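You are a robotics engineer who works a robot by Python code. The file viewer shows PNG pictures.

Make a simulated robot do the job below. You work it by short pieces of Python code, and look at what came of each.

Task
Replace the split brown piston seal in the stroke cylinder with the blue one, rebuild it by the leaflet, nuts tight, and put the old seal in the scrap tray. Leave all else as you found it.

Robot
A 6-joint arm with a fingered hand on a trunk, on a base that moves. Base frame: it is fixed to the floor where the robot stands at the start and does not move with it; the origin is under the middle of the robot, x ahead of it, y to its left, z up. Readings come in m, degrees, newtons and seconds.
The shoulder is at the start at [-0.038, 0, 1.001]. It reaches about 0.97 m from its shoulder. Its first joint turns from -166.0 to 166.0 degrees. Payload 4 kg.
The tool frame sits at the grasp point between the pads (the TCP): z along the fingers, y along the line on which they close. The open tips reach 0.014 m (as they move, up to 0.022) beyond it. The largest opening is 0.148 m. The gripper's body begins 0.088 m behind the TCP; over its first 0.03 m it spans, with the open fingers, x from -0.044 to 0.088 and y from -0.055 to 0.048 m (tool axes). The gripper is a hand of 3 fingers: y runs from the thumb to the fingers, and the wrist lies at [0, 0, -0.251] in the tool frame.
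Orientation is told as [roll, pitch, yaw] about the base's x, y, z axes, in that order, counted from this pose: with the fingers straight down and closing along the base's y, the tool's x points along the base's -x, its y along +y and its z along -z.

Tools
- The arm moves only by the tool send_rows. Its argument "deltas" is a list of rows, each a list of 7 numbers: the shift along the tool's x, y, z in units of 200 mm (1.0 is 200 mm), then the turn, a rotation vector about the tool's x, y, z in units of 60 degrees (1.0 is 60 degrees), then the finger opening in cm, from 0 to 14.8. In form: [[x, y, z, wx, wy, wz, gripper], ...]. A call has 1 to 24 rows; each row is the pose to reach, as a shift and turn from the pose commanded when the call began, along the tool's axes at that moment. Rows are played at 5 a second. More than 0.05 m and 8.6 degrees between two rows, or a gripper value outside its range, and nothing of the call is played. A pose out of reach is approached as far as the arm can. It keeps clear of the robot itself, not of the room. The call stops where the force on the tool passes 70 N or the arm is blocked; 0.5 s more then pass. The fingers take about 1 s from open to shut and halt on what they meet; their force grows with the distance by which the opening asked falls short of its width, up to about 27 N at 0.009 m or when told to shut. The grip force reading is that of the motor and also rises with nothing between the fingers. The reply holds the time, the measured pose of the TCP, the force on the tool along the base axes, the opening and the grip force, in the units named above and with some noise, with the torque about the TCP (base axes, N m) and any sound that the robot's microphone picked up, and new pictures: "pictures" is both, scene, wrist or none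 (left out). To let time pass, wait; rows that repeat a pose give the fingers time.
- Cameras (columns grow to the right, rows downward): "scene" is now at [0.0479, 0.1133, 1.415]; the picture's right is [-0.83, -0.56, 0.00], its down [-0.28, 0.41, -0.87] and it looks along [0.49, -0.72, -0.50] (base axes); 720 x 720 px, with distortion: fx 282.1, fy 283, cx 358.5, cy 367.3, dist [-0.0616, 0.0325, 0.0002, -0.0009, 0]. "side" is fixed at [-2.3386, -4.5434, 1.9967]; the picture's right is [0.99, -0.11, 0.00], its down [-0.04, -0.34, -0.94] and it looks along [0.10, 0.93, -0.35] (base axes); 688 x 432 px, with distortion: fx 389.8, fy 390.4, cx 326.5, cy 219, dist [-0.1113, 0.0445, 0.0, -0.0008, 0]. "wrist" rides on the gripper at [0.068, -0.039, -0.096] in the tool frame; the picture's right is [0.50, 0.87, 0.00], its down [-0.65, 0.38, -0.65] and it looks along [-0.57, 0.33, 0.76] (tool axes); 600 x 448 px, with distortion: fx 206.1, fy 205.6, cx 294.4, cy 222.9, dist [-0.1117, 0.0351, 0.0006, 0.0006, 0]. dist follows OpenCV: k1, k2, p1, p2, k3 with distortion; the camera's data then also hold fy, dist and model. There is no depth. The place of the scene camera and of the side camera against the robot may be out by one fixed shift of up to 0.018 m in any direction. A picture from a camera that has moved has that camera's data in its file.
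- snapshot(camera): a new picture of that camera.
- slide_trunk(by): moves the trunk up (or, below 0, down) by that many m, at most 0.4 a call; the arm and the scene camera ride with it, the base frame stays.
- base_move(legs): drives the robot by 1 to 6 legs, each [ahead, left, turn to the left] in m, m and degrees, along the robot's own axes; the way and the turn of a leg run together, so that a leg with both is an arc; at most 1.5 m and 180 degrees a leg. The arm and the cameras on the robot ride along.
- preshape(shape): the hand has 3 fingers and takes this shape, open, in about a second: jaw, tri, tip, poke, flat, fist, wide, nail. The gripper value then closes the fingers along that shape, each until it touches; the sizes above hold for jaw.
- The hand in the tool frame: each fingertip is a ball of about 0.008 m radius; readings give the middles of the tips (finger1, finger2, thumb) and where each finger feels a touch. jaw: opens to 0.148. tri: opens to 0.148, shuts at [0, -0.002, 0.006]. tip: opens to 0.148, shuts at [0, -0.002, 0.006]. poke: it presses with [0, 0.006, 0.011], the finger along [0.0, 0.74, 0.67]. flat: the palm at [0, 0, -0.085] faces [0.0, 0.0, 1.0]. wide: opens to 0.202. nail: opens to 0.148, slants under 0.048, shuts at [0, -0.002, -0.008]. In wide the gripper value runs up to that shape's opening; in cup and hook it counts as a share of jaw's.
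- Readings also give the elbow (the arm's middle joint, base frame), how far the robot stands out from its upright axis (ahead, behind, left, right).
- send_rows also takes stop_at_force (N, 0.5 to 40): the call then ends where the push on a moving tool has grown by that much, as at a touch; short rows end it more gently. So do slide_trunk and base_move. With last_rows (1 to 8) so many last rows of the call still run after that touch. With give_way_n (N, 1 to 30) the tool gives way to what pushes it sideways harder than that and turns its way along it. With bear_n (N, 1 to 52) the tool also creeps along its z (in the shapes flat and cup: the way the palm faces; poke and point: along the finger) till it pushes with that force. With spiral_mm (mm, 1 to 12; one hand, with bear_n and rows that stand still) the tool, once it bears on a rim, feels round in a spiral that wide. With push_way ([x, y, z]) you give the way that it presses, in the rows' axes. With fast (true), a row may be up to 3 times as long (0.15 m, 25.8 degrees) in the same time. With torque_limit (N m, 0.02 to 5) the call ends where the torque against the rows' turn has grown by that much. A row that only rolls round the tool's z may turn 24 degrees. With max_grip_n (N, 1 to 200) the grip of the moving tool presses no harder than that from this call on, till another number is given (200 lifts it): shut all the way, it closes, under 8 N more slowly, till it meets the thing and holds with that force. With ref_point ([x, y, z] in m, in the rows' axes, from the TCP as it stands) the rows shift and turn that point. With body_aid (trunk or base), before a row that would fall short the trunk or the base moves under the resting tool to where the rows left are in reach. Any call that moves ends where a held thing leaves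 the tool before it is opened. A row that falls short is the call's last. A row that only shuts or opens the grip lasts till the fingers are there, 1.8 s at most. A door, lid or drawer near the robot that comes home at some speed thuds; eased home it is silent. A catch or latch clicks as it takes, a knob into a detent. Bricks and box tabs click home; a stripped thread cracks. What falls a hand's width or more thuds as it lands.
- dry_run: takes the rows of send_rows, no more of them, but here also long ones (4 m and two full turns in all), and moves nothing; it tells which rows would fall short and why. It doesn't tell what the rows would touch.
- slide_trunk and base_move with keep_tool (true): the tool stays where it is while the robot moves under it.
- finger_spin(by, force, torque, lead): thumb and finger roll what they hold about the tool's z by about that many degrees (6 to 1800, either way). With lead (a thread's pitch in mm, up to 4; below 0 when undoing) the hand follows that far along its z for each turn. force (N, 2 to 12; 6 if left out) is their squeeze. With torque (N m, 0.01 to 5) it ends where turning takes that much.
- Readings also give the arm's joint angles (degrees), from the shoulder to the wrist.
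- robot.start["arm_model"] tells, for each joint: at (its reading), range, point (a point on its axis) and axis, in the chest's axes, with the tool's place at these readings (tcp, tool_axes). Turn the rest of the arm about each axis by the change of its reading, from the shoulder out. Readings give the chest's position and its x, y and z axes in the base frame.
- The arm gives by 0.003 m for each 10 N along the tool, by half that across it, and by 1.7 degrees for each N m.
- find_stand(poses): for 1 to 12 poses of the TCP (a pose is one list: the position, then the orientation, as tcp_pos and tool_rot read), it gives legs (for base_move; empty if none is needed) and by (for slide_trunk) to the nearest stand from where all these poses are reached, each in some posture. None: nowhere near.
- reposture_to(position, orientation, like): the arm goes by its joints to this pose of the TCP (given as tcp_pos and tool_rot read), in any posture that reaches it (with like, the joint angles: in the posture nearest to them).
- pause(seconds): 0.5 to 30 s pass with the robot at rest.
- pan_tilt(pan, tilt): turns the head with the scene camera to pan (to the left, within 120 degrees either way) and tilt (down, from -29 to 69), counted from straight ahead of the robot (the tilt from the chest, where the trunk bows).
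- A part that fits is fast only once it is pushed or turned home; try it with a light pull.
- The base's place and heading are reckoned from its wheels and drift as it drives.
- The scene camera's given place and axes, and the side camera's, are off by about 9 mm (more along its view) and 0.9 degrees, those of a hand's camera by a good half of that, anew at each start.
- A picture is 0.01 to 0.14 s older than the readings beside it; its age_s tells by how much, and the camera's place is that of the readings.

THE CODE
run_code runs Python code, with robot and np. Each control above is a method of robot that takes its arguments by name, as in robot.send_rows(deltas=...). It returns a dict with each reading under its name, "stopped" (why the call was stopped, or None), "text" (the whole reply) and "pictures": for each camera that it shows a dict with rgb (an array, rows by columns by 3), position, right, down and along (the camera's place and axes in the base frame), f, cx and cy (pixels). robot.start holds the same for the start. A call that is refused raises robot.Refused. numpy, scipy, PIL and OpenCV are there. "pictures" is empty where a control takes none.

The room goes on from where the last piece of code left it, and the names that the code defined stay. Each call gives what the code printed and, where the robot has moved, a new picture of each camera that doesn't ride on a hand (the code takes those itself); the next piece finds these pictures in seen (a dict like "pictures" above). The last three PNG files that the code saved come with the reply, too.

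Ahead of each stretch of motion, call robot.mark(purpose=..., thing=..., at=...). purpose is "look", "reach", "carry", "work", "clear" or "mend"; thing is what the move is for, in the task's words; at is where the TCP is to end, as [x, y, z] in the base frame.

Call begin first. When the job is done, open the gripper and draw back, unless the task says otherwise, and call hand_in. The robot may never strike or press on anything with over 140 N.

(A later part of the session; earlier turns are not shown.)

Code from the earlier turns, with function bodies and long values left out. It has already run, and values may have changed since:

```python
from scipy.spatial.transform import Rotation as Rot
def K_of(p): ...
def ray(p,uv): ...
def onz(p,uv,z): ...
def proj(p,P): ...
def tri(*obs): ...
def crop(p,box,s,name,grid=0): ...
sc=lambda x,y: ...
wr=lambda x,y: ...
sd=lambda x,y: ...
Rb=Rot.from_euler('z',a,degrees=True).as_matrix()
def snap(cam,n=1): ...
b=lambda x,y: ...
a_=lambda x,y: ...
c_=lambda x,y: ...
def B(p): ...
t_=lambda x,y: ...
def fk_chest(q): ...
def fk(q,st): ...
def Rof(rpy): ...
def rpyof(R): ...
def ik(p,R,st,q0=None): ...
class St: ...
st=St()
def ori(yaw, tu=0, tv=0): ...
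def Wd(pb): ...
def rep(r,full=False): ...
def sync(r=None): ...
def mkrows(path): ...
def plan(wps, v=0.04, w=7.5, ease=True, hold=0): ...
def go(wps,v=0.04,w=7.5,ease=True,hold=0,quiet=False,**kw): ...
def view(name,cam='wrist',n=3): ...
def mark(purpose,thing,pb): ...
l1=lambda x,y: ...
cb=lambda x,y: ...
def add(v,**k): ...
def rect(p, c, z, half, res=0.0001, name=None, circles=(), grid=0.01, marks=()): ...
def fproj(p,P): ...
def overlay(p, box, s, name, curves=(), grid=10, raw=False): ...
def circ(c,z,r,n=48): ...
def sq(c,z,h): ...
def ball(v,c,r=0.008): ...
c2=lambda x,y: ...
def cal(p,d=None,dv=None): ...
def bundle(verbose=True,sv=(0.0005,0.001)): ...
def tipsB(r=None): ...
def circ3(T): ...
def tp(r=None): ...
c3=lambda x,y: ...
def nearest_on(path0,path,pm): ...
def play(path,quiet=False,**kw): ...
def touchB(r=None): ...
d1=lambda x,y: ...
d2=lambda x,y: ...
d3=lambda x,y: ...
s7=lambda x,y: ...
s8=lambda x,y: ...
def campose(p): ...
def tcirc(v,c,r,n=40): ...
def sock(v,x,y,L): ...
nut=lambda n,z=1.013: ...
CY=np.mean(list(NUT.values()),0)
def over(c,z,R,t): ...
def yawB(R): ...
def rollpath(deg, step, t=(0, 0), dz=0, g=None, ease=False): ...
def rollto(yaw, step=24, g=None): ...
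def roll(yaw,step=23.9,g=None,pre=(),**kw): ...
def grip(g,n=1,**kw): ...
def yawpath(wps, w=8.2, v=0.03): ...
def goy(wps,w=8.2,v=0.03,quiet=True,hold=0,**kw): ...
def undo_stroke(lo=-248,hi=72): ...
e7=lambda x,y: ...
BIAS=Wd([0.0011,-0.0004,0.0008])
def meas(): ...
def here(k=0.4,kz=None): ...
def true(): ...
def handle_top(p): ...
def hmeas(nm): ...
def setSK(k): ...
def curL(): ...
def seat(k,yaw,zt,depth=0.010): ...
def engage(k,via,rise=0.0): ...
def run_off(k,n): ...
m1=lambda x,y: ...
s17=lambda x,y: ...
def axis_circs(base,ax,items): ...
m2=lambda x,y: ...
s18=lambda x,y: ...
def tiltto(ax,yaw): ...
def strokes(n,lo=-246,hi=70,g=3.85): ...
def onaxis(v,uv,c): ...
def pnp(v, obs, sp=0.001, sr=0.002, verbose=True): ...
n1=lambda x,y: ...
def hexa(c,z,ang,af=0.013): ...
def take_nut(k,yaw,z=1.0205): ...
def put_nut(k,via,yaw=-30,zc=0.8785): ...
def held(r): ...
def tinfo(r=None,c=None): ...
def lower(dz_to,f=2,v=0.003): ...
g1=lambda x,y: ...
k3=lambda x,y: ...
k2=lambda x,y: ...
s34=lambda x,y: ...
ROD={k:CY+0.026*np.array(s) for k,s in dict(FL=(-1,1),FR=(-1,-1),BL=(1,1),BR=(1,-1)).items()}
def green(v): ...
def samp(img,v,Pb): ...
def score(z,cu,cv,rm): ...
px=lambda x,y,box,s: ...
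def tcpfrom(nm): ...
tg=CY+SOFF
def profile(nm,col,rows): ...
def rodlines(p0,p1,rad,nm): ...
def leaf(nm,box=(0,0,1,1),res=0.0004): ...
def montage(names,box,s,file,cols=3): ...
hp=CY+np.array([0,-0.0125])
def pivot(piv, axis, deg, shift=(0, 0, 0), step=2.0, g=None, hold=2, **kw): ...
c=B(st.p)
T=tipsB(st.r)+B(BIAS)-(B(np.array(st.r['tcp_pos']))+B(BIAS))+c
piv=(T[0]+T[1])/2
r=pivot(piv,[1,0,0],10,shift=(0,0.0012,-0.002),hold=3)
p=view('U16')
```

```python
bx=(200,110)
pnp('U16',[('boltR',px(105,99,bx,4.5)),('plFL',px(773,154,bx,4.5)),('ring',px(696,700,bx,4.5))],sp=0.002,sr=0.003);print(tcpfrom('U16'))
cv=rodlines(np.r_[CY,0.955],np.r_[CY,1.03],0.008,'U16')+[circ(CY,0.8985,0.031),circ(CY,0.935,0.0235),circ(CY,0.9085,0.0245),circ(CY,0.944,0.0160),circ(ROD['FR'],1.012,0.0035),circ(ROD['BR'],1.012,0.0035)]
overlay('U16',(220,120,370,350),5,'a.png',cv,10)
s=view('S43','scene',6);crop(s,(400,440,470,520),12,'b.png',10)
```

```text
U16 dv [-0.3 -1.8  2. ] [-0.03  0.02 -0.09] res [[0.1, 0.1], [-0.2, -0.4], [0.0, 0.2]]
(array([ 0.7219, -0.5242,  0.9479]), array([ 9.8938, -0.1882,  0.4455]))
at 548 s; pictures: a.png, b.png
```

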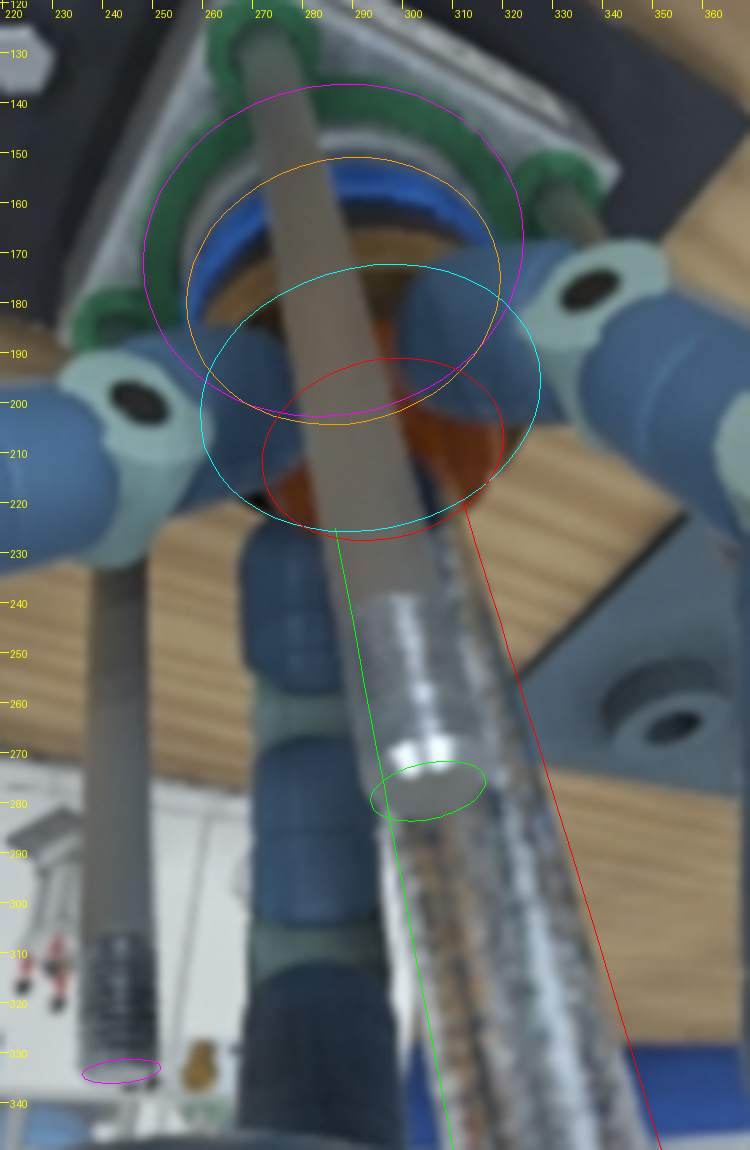

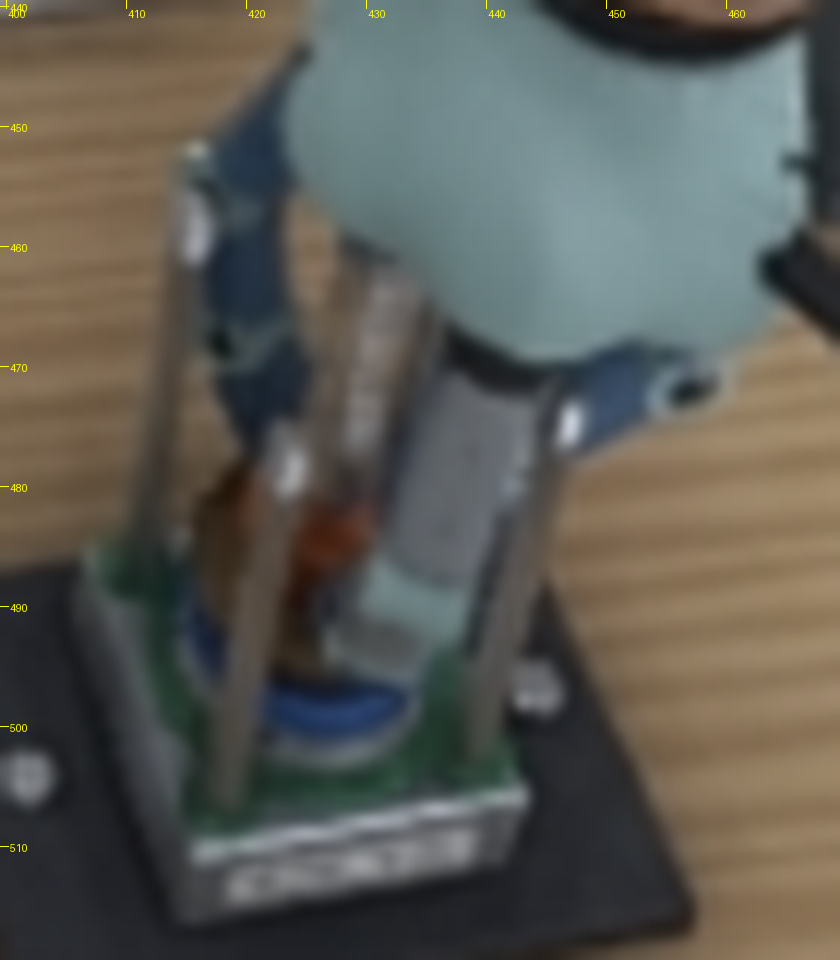

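```python
def tipsC():
    # tips in the commanded frame
    return np.array([B(st.p+st.R@np.array(t)) for t in st.r['fingertips']])
T=tipsC();print(T);piv=(T[0]+T[1])/2*0.7+T[2]*0.3
r=pivot(piv,[1,0,0],10,shift=(-0.0002,-0.0003,-0.0003),hold=3);rep(r,True);tinfo(r)
p=view('U17')
cv=rodlines(np.r_[CY,0.955],np.r_[CY,1.03],0.008,'U17')+[circ(CY,0.8985,0.031),circ(CY,0.935,0.0235),circ(CY,0.9085,0.0245),circ(CY,0.944,0.0160)]
overlay('U17',(200,110,400,350),4.5,'a.png',cv,10)
s=view('S44','scene',6);crop(s,(400,440,470,520),12,'b.png',10)
```

```text
[[ 0.7026 -0.5157  0.9463]
 [ 0.7424 -0.5154  0.9473]
 [ 0.7224 -0.5344  0.9468]]
t 549.8 tcpB [ 0.7201 -0.5239  0.9496] rotB [20.  -0.2  0.2] F_B [-0.2  0.2  6.3] T_B [-0.05 -0.01  0.01] w 0.0299 ff 4.9 stop None
   | mean force: [-0.02, 0.3, 2.3]
   | fingertips: [[0.0192, 0.008, 0.0046], [-0.0206, 0.0093, 0.0053], [-0.0003, -0.0142, 0.0022]]
   | touch: [[0.0143, 0.0075, 0.0075], [-0.0147, 0.0082, 0.0086], [-0.0004, -0.0129, 0.0109]]
   | joint angles: [12.8, 22.8, 0.0, 106.4, 27.8, 51.0, -122.8]
   | joints allow a turn about the tool's z of: [290.0, -50.0]
   tip r 0.0195 az -177 z 0.9487 | touch r 0.0146 az -179 z 0.9459
   tip r 0.0203 az    2 z 0.9487 | touch r 0.0144 az    3 z 0.9452
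   tip r 0.0225 az  -90 z 0.9435 | touch r 0.0184 az  -89 z 0.9357
at 552 s; pictures: scene, side, a.png, b.png
```

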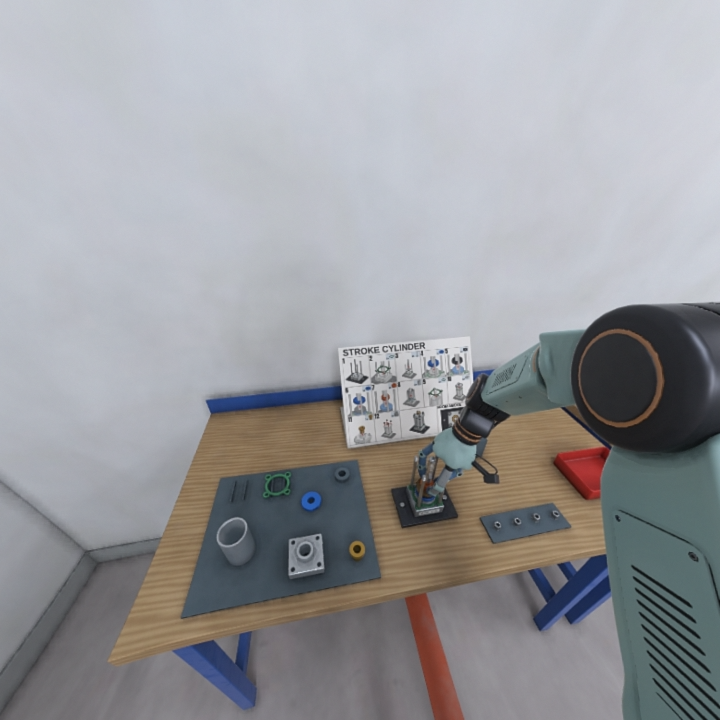

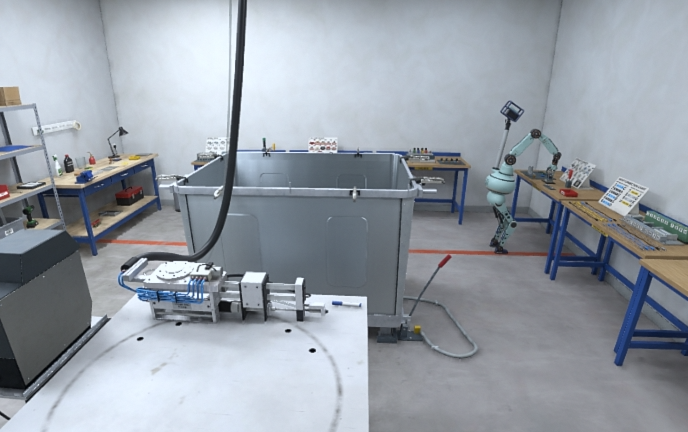

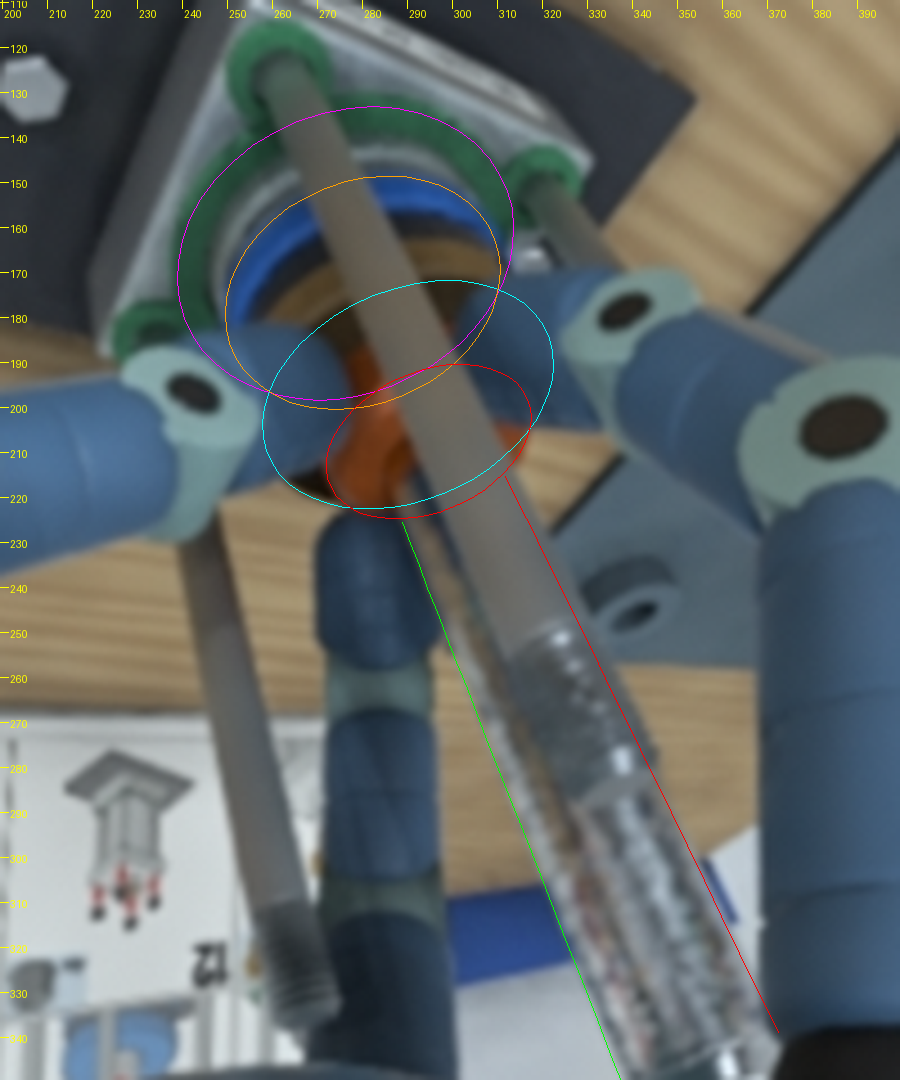

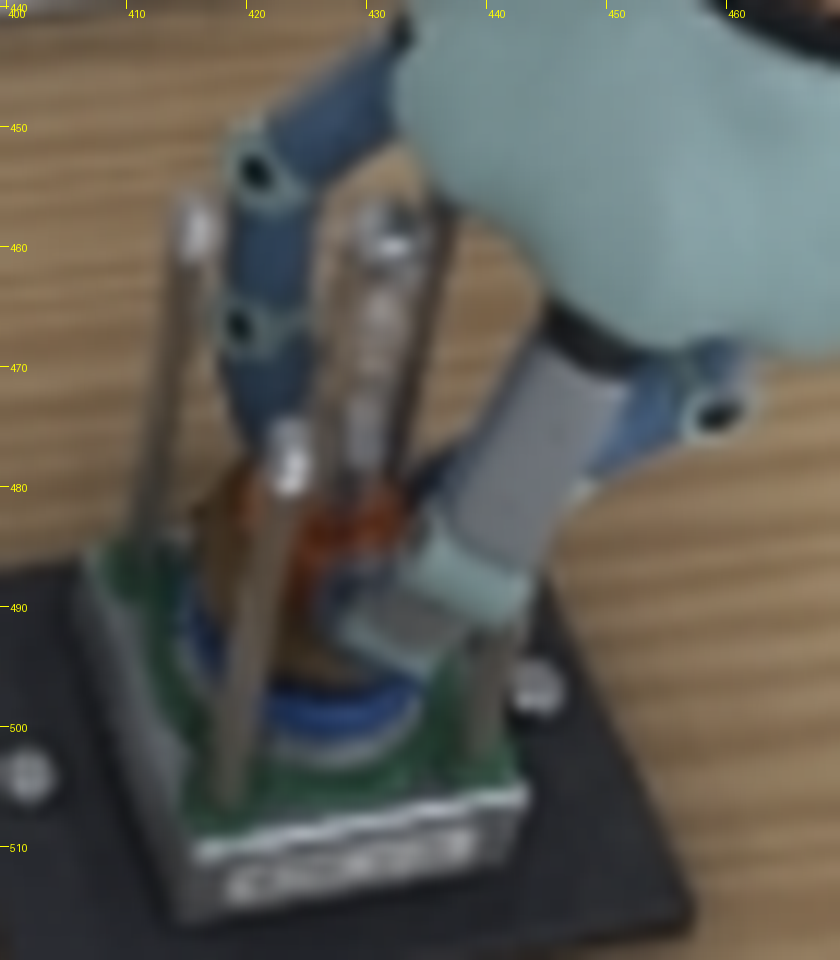

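```python
mark('mend','piston rod',[*tg,0.9435])
c=B(st.p);print(c)
r=go([([c[0],c[1]-0.0005,c[2]+0.004],ori(0,0,12),3.6),([tg[0],tg[1]-0.001,0.956],ori(0,0,3),6.0),([*tg,0.950],ori(0),6.6)],v=0.004,w=4,ease=False,hold=1,quiet=True,max_grip_n=2.5);rep(r,True);tinfo(r)
here(0.5)
r=go([([*tg,0.934],ori(0),6.6)],v=0.002,ease=False,stop_at_force=20,quiet=True);rep(r,True)
print(r['text'])
```

```text
[ 0.7216 -0.5251  0.9486]
t 554.0 tcpB [ 0.7207 -0.5221  0.9498] rotB [-0.1 -0.3  0.3] F_B [-0.6 -0.8  0.2] T_B [0.01 0.03 0.  ] w 0.0653 ff 0.0 stop None
   | fingertips: [[0.0345, 0.0207, 0.0063], [-0.0355, 0.0198, 0.0053], [0.0001, -0.0412, 0.0067]]
   | joint angles: [2.0, 19.7, 0.0, 108.5, 0.4, 43.3, -93.0]
   | joints allow a turn about the tool's z of: [260.0, -80.0]
   tip r 0.0365 az  160 z 0.9441
   tip r 0.0376 az   18 z 0.9455
   tip r 0.0493 az  -89 z 0.9440
t 556.0 tcpB [ 0.7211 -0.5207  0.9426] rotB [ 0.3 -0.1  0. ] F_B [-0.2 -0.2 19.5] T_B [ 0.09 -0.02  0.02] w 0.0651 ff 0.1 stop None
   | fingertips: [[0.0345, 0.0207, 0.0063], [-0.0355, 0.0198, 0.0053], [0.0001, -0.0412, 0.0067]]
   | joint angles: [2.1, 20.8, 0.0, 108.6, 0.9, 42.3, -93.2]
   | joints allow a turn about the tool's z of: [260.0, -80.0]
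time_s: 556.0
tcp_pos: [0.6128, -0.6446, 0.9426]
tool_rot: [0.3, -0.1, -10.6]
wrist_force: [-0.2, -0.2, 19.5]
wrist_torque: [0.08, -0.04, 0.02]
width: 0.0651
finger_force: 0.1
shape: tip
fingertips: [[0.0345, 0.0207, 0.0063], [-0.0355, 0.0198, 0.0053], [0.0001, -0.0412, 0.0067]]
joint angles: [2.1, 20.8, 0.0, 108.6, 0.9, 42.3, -93.2]
elbow: [0.3607, -0.5852, 1.4232]
joints allow a turn about the tool's z of: [260.0, -80.0]
trunk travel left (down, up): [-0.263, 0.054]
robot x, y, heading: [0.1744, -0.545, -11.1]
stands out: [0.517, 0.287, 0.349, 0.26]
chest position: [0.1194, -0.5328, 1.1168]
chest axes: [[0.9713, -0.1899, -0.1432], [0.1919, 0.9814, 0.0], [0.1405, -0.0275, 0.9897]]
head pan, tilt: [-10.0, 32.1]
at 556 s; pictures: scene, side
```

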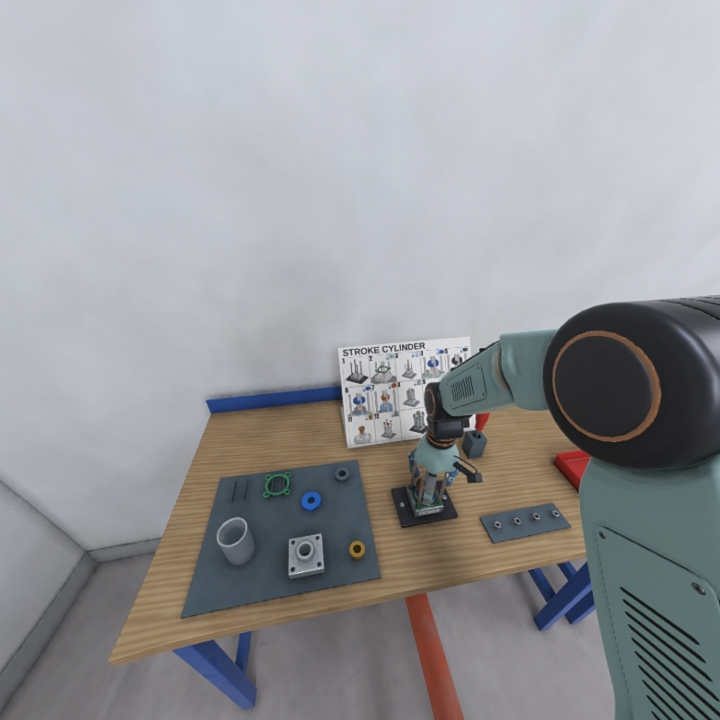

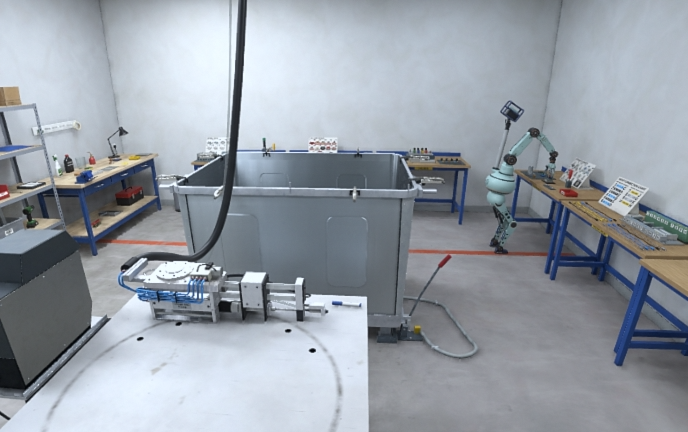

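```python
hp=CY+np.array([0,-0.0088])
mark('mend','orange bumper',[*hp,0.9495])
r=go([([*hp,0.9510],ori(0),6.4)],v=0.006,ease=False,hold=1,quiet=True);rep(r);true()
here(0.5)
r=go([([*hp,0.9512],ori(0),4.6)],v=0.003,ease=False,quiet=True)
for i in range(3):
    r=grip(0,2,max_grip_n=2.5)
    if r.get('touch') and sum(t is not None for t in r['touch'])==3 and r['finger_force']>2: break
rep(r,True);tinfo(r)
```

```text
t 557.1 tcpB [ 0.7213 -0.5229  0.9499] rotB [ 0.1 -0.   0. ] F_B [ 0.7 -0.1 -1.1] T_B [-0.01 -0.02  0.01] w 0.0637 ff 0.1 stop None
   | joints allow a turn about the tool's z of: [260.0, -80.0]
   meas [ 0.722  -0.523   0.9509] [0.07 0.09 0.03] cmd [ 0.7215 -0.5232  0.951 ]
t 560.0 tcpB [ 0.7206 -0.5246  0.9498] rotB [ 0.1 -0.   0. ] F_B [-0.1 -0.7 -0.2] T_B [-0.02  0.02  0.  ] w 0.0211 ff 2.5 stop None
   | mean force: [0.46, -0.26, 0.15]
   | fingertips: [[0.0207, 0.0119, 0.0051], [-0.0211, 0.012, 0.0067], [-0.0009, -0.0119, 0.006]]
   | touch: [[0.0146, 0.012, 0.006], [-0.0152, 0.0116, 0.0066], [0.0009, -0.0064, 0.0066]]
   | joint angles: [2.3, 19.7, 0.0, 108.4, 0.6, 43.7, -93.1]
   | joints allow a turn about the tool's z of: [260.0, -80.0]
   tip r 0.0206 az  177 z 0.9455 | touch r 0.0145 az  175 z 0.9446
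   tip r 0.0213 az    4 z 0.9439 | touch r 0.0154 az    4 z 0.9440
   tip r 0.0226 az  -87 z 0.9446 | touch r 0.0171 az  -92 z 0.9440
at 560 s; pictures: scene, side
```

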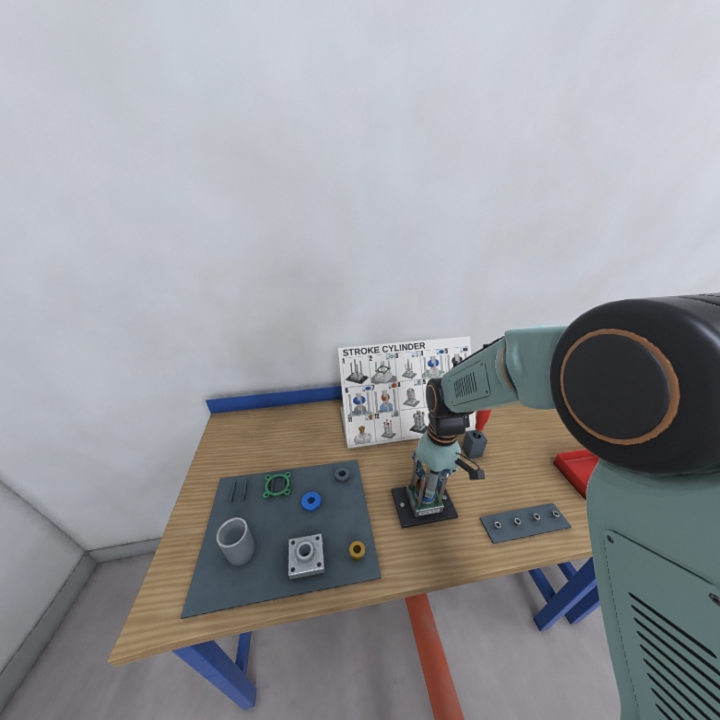

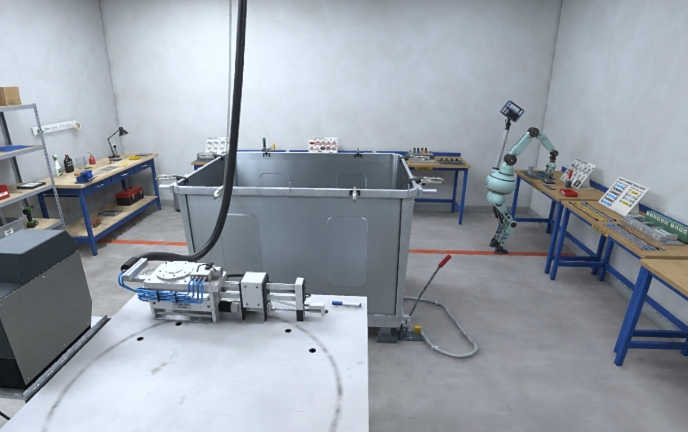

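```python
def mf(r):
    for l in r['text'].split('\n'):
        if l.startswith('mean force'): return B(np.array(eval(l.split(':',1)[1]))).round(2)
    return B(np.array(r['wrist_force'])).round(2)
def step(d,hold=2,v=0.002,g=None,**kw):
    c=B(st.p);r=go([(c+np.array(d),None,st.g if g is None else g)],v=v,ease=False,hold=hold,quiet=True,**kw)
    snd=[l for l in r['text'].split('\n') if 'sound' in l.lower() or 'click' in l.lower() or 'thud' in l.lower()]
    print('d',np.array(d)*1000,'tcp',B(np.array(r['tcp_pos'])),'F',B(np.array(r['wrist_force'])).round(1),'mean',mf(r),'T',B(np.array(r['wrist_torque'])).round(2),'ff',r['finger_force'],snd,r['stopped'] or '');return r
r=step([0,0,-0.0035],hold=1)
r=grip(0,3,max_grip_n=20);rep(r);tinfo(r)
mark('work','orange bumper',[hp[0]+0.003,hp[1],0.955])
r=step([0,0,0.0035],hold=3);tinfo(r)
view('U18')
r=step([0.003,0,0],hold=3,v=0.001);tinfo(r)
view('U19');montage(['U18','U19'],(250,130,340,345),5,'a.png')
```

```text
d [ 0.   0.  -3.5] tcp [ 0.7214 -0.5237  0.949 ] F [-0.8 -2.9  7.1] mean [-0.78 -2.89  7.1 ] T [-0.03 -0.02 -0.04] ff 2.5 [] 
t 561.5 tcpB [ 0.7212 -0.5228  0.9489] rotB [-0.  -0.1  0. ] F_B [-1.6 -3.6  4.8] T_B [-0.03 -0.03 -0.02] w 0.0202 ff 20.1 stop None
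   | mean force: [-1.39, -3.47, 5.77]
   | touch: [[0.0143, 0.0106, 0.0046], [-0.0152, 0.0097, 0.0045], [0.0, -0.0059, 0.0068]]
   | joints allow a turn about the tool's z of: [260.0, -80.0]
   tip r 0.0195 az  175 z 0.9443 | touch r 0.0136 az  173 z 0.9451
   tip r 0.0212 az    3 z 0.9447 | touch r 0.0160 az    3 z 0.9452
   tip r 0.0193 az  -88 z 0.9453 | touch r 0.0148 az  -87 z 0.9429
d [0.  0.  3.5] tcp [ 0.7192 -0.5232  0.95  ] F [ 0.4 -2.  -0.3] mean [-0.12 -2.31  0.3 ] T [-0.08 -0.01 -0.01] ff 19.6 [] 
   tip r 0.0215 az  177 z 0.9454 | touch r 0.0157 az  175 z 0.9459
   tip r 0.0192 az    2 z 0.9458 | touch r 0.0130 az    4 z 0.9457
   tip r 0.0198 az  -94 z 0.9464 | touch r 0.0141 az  -97 z 0.9443
d [3. 0. 0.] tcp [ 0.7227 -0.5227  0.9507] F [-2.1 -1.8 -0.1] mean [-2.8  -2.72  0.12] T [-0.08  0.05  0.01] ff 20.5 [] 
   tip r 0.0175 az  178 z 0.9476 | touch r 0.0121 az  175 z 0.9460
   tip r 0.0212 az    3 z 0.9460 | touch r 0.0161 az    4 z 0.9459
   tip r 0.0182 az  -82 z 0.9465 | touch r 0.0135 az  -88 z 0.9457
at 564 s; pictures: scene, side, a.png
```

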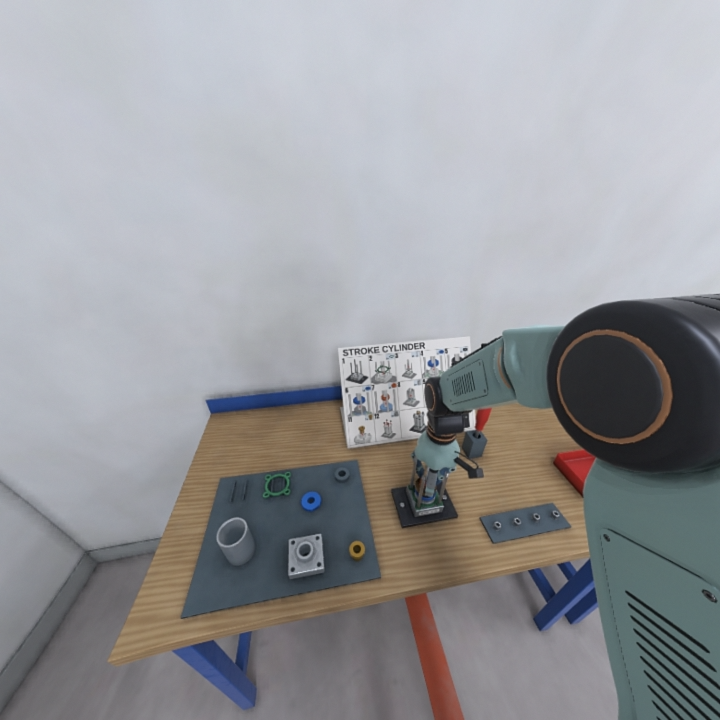

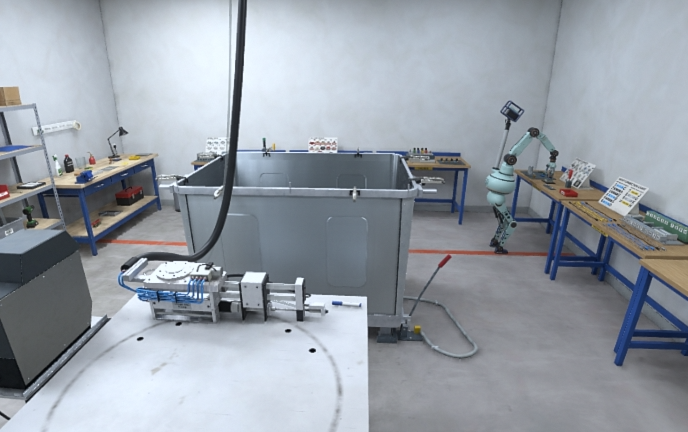

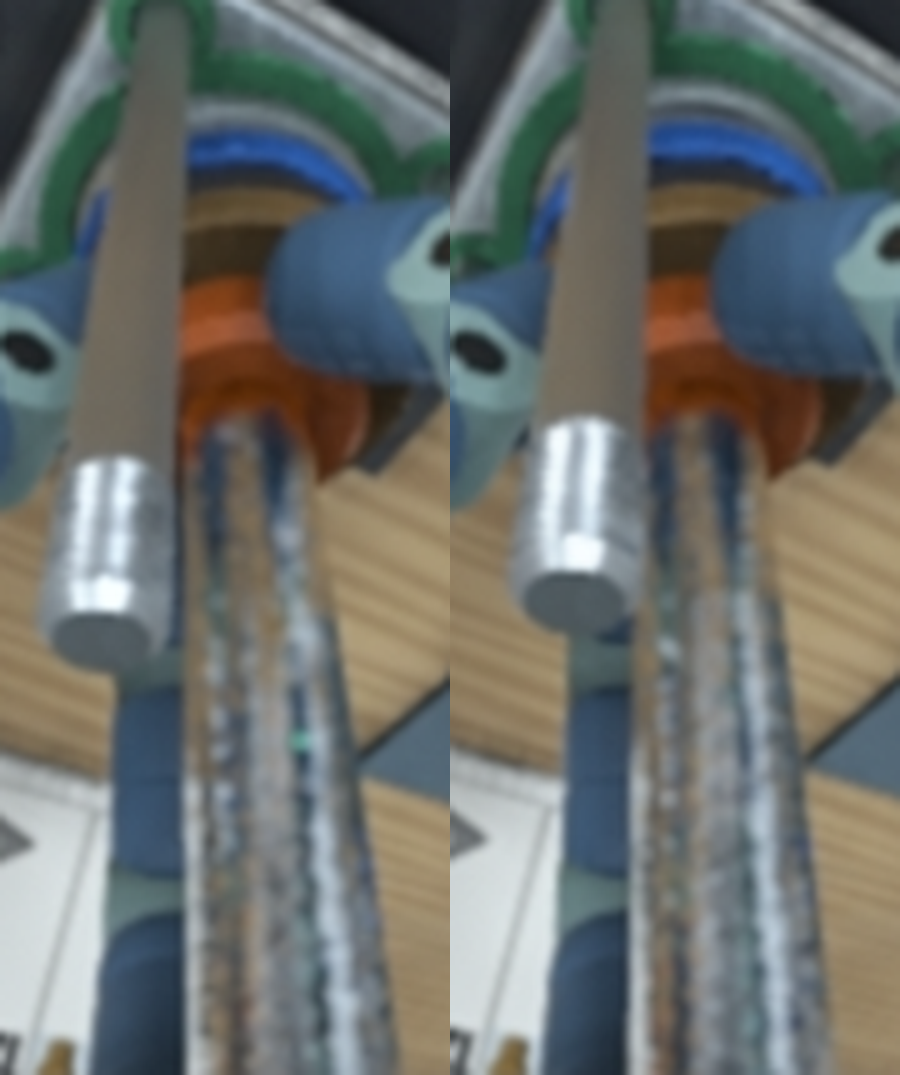

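```python
for i in range(4):
    r=step([0.0003,0,0.0012],hold=2)
    view('U2%d'%i)
tinfo(r)
montage(['U19','U21','U23'],(250,130,340,345),4.5,'a.png')
```

```text
d [0.3 0.  1.2] tcp [ 0.723  -0.5228  0.9512] F [-2.1  0.6 -2.2] mean [-1.84 -0.79 -1.9 ] T [-0.02  0.09  0.05] ff 20.0 [] 
d [0.3 0.  1.2] tcp [ 0.7234 -0.5225  0.9524] F [-0.8 -0.7 -1.5] mean [-0.64 -0.74 -2.31] T [-0.01  0.02  0.  ] ff 20.0 [] 
d [0.3 0.  1.2] tcp [ 0.7238 -0.5224  0.9529] F [ 0.5  0.5 -2.7] mean [ 0.01  0.24 -2.47] T [-0.03  0.    0.01] ff 20.0 [] 
d [0.3 0.  1.2] tcp [ 0.723  -0.5212  0.9534] F [ 0.5  0.6 -4.1] mean [ 0.06  0.56 -3.87] T [-0.05 -0.03  0.01] ff 19.5 [] 
   tip r 0.0166 az  165 z 0.9502 | touch r 0.0124 az  160 z 0.9489
   tip r 0.0233 az    4 z 0.9495 | touch r 0.0180 az    6 z 0.9473
   tip r 0.0168 az  -80 z 0.9492 | touch r 0.0112 az  -75 z 0.9486
at 567 s; pictures: scene, side, a.png
```

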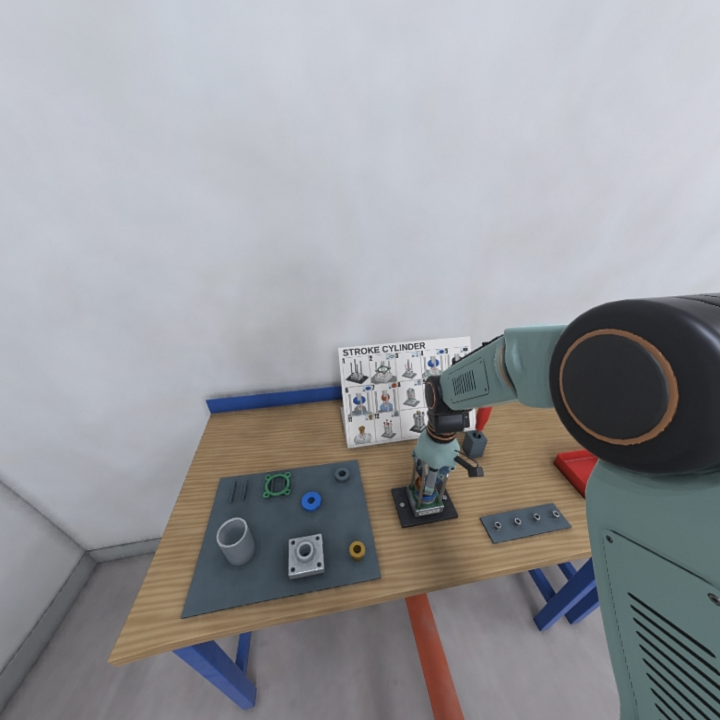

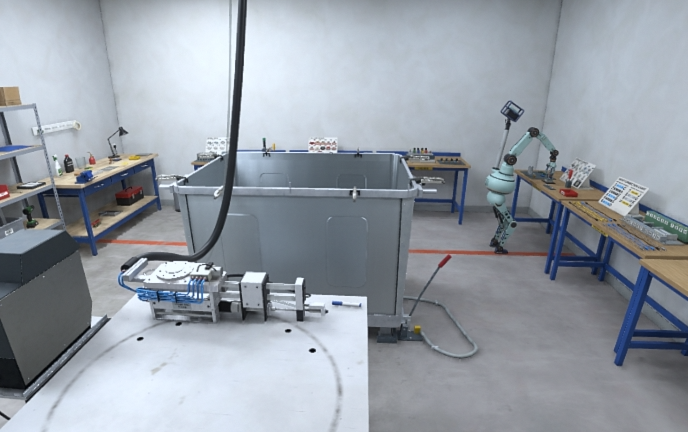

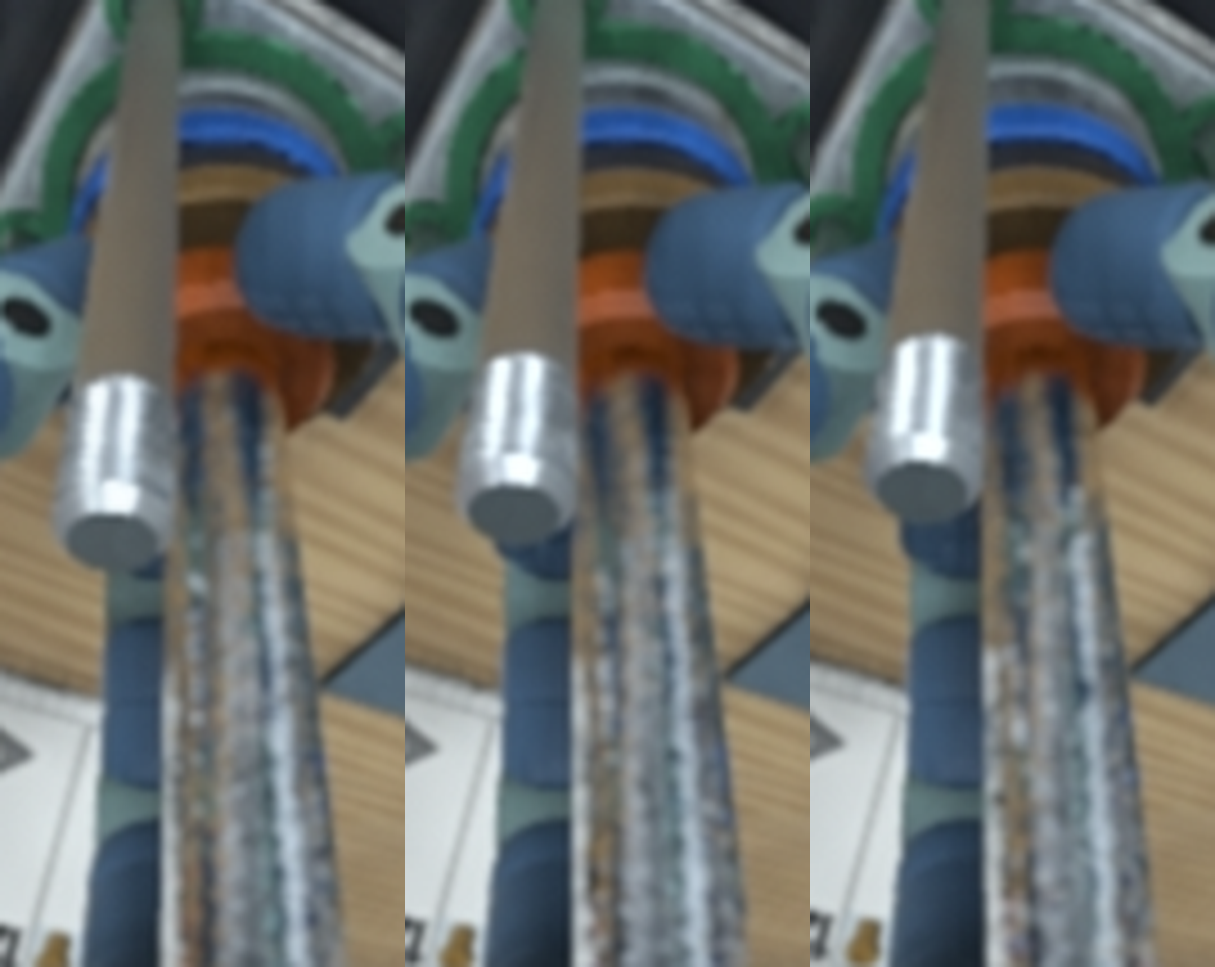

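```python
mark('mend','piston rod',[*hp,0.950])
r=step([-0.0040,-0.002,-0.004],hold=2);tinfo(r)
view('U24')
overlay('U24',(200,110,400,350),4.5,'a.png',rodlines(np.r_[CY,0.955],np.r_[CY,1.03],0.008,'U24')+[circ(CY,0.935,0.0235),circ(CY,0.9085,0.0245)],10)
import linecache
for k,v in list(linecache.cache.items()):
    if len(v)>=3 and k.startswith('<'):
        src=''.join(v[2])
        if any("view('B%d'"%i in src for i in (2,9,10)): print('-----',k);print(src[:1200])
```

```text
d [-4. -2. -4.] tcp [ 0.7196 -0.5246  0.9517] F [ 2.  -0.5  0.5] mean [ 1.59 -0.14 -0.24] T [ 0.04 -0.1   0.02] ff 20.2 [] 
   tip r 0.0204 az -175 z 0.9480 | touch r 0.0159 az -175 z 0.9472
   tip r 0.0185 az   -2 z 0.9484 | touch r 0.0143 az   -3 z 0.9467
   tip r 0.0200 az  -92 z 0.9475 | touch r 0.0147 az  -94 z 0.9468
at 569 s; pictures: scene, side, a.png
```

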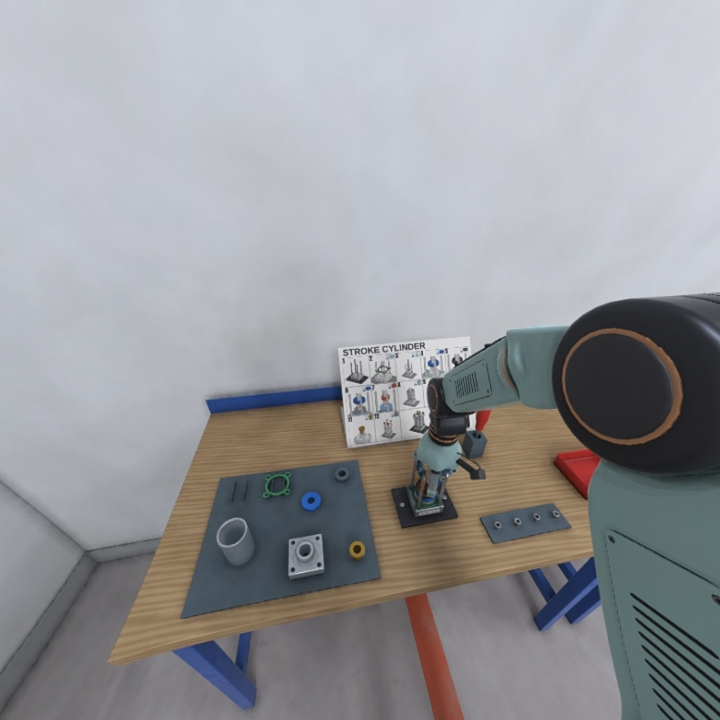

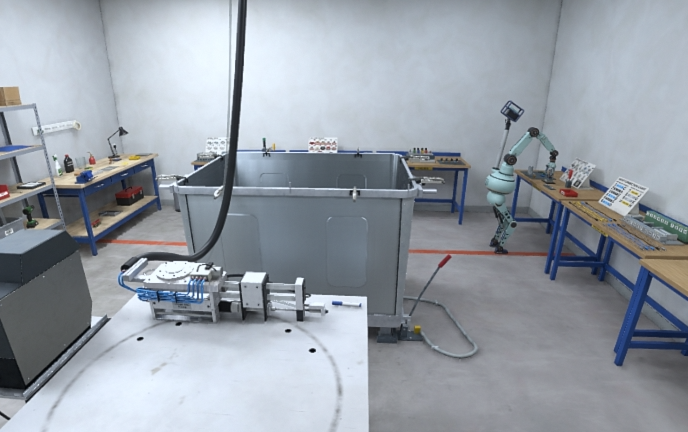

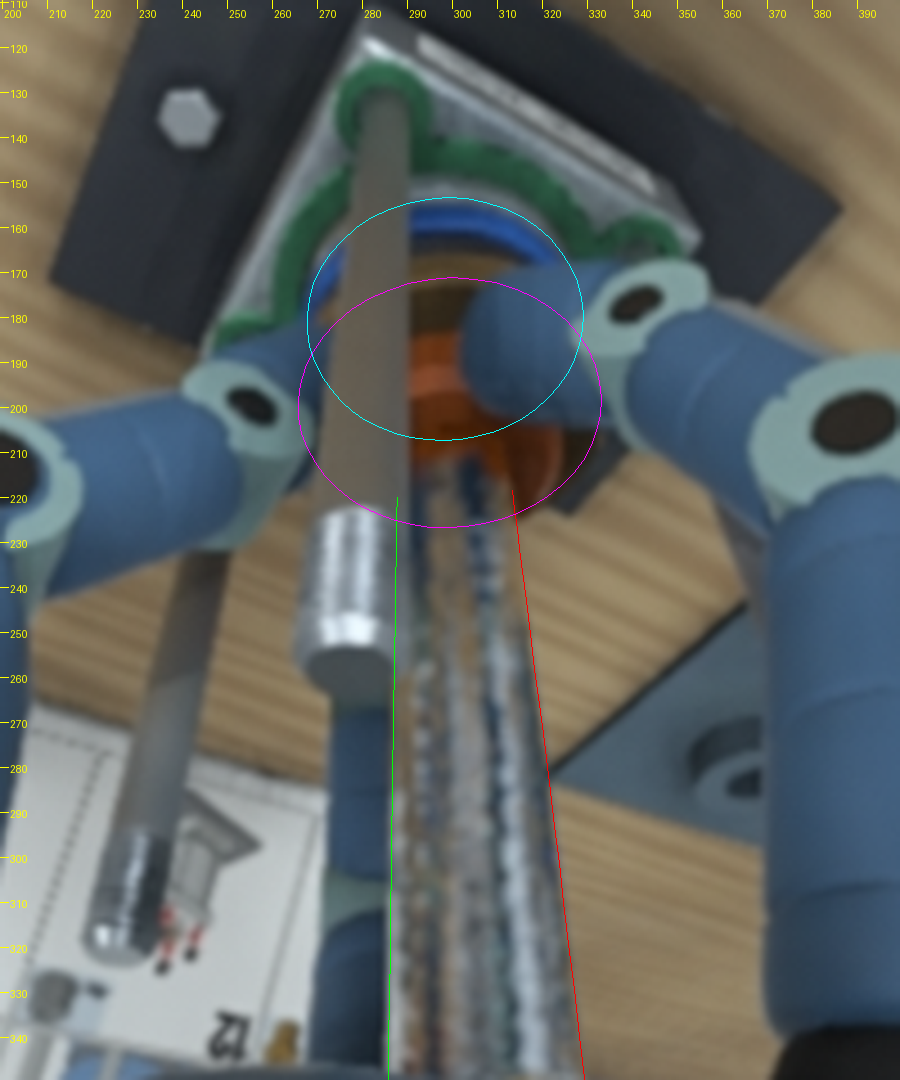

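```python
mark('mend','orange bumper',[*hp,0.9495])
r=grip(4.4,2,max_grip_n=2.5);here(0.6)
r=go([([hp[0],hp[1]-0.0003,0.9508],ori(0),4.4)],v=0.003,ease=False,quiet=True);true()
for i in range(3):
    r=grip(0,2,max_grip_n=2.5)
    if r.get('touch') and sum(t is not None for t in r['touch'])==3 and r['finger_force']>2: break
rep(r);tinfo(r)
r=step([0,-0.0004,-0.004],hold=1)
r=grip(0,3,max_grip_n=20);rep(r);tinfo(r)
```

```text
meas [ 0.7214 -0.5242  0.9511] [0.09 0.03 0.03] cmd [ 0.7215 -0.5235  0.9508]
t 572.6 tcpB [ 0.721  -0.5234  0.9507] rotB [ 0.1  0.  -0.1] F_B [ 0.1 -0.9  0.4] T_B [-0.02  0.03  0.  ] w 0.0225 ff 2.7 stop None
   | mean force: [-0.26, -0.35, 0.19]
   | touch: [[0.0161, 0.0127, 0.0058], [-0.014, 0.0102, 0.0061], [0.0001, -0.0044, 0.006]]
   | joints allow a turn about the tool's z of: [260.0, -80.0]
   tip r 0.0231 az  171 z 0.9450 | touch r 0.0159 az  168 z 0.9457
   tip r 0.0204 az    5 z 0.9461 | touch r 0.0146 az    3 z 0.9454
   tip r 0.0207 az  -87 z 0.9459 | touch r 0.0139 az  -88 z 0.9455
d [ 0.  -0.4 -4. ] tcp [ 0.7211 -0.5227  0.9501] F [-0.5 -0.4  7.4] mean [-0.53 -0.41  7.4 ] T [0.02 0.02 0.01] ff 2.3 [] 
t 574.2 tcpB [ 0.7216 -0.5228  0.9485] rotB [ 0.1 -0.1 -0.1] F_B [-0.2 -2.1  5. ] T_B [0.02 0.02 0.02] w 0.0218 ff 19.9 stop None
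   | mean force: [-0.99, -1.62, 5.79]
   | touch: [[0.0155, 0.0112, 0.0046], [-0.0137, 0.0086, 0.0061], [0.0002, -0.0049, 0.0045]]
   | joints allow a turn about the tool's z of: [260.0, -80.0]
   tip r 0.0204 az  175 z 0.9439 | touch r 0.0145 az  171 z 0.9447
   tip r 0.0196 az    0 z 0.9442 | touch r 0.0149 az   -1 z 0.9432
   tip r 0.0187 az  -87 z 0.9449 | touch r 0.0138 az  -86 z 0.9448
at 574 s; pictures: scene, side
```

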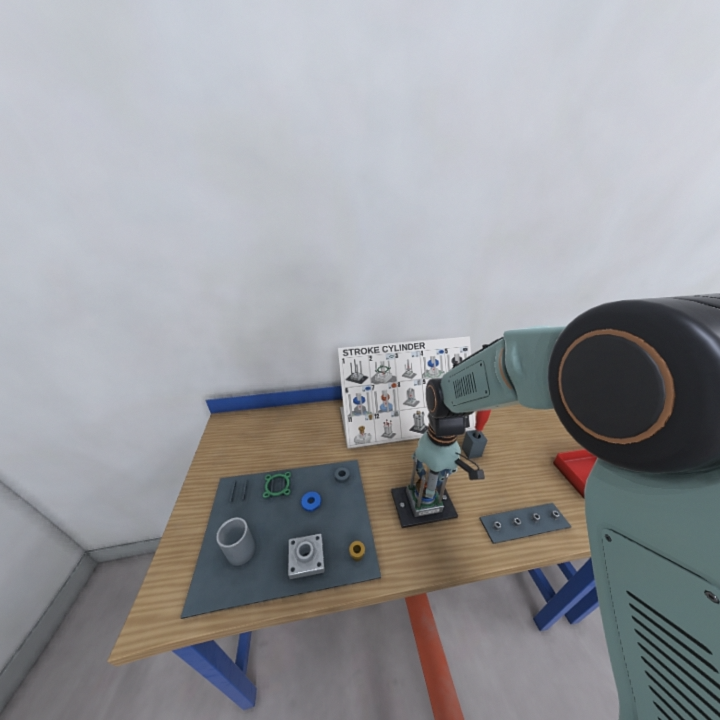

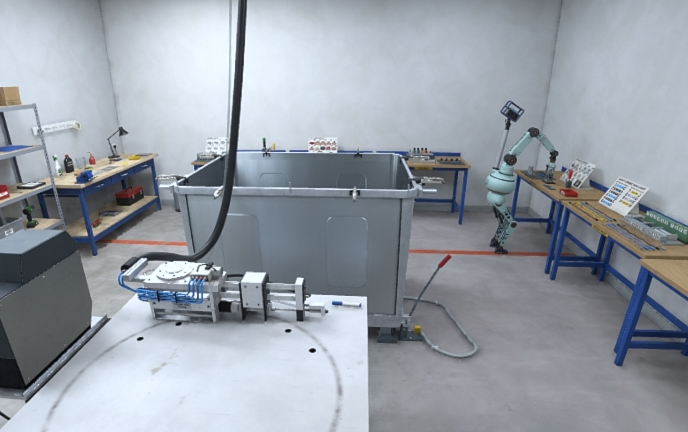

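```python
c=B(st.p);SEATP=c.copy();view('U25')
mark('work','orange bumper',[c[0],c[1],c[2]+0.048])
P1=Wd([c[0]-0.0002,c[1]-0.0004,c[2]+0.048])
r=play([(P1,st.R.copy(),0)]*4,quiet=True);rep(r,True);tinfo(r)
view('U26')
overlay('U26',(200,90,400,350),4.2,'a.png',rodlines(np.r_[CY,0.955],np.r_[CY,1.03],0.008,'U26')+[circ(CY,0.935,0.0235),circ(CY,0.9085,0.0245)],10)
s=view('S45','scene',6);crop(s,(400,440,470,520),12,'b.png',10)
```

```text
t 575.3 tcpB [ 0.7213 -0.5213  0.9938] rotB [ 0.1  0.  -0.1] F_B [ 0.   0.4 -0.8] T_B [-0.01  0.02  0.01] w 0.0024 ff 0.1 stop stopped in row 4: the held thing left the tool; the commanded pose is now the measured one
   | mean force: [-0.92, 0.77, 0.54]
   | fingertips: [[0.0138, 0.0074, 0.0056], [-0.0129, 0.0063, 0.0065], [0.0003, -0.0033, 0.0064]]
   | joint angles: [2.2, 15.8, 0.0, 105.9, 0.5, 50.0, -93.0]
   | joints allow a turn about the tool's z of: [260.0, -80.0]
   | stopped in row 4: the held thing left the tool; the commanded pose is now the measured one
   tip r 0.0129 az  180 z 0.9890
   tip r 0.0138 az   -5 z 0.9881
   tip r 0.0107 az  -87 z 0.9882
at 575 s; pictures: scene, side, a.png, b.png
```

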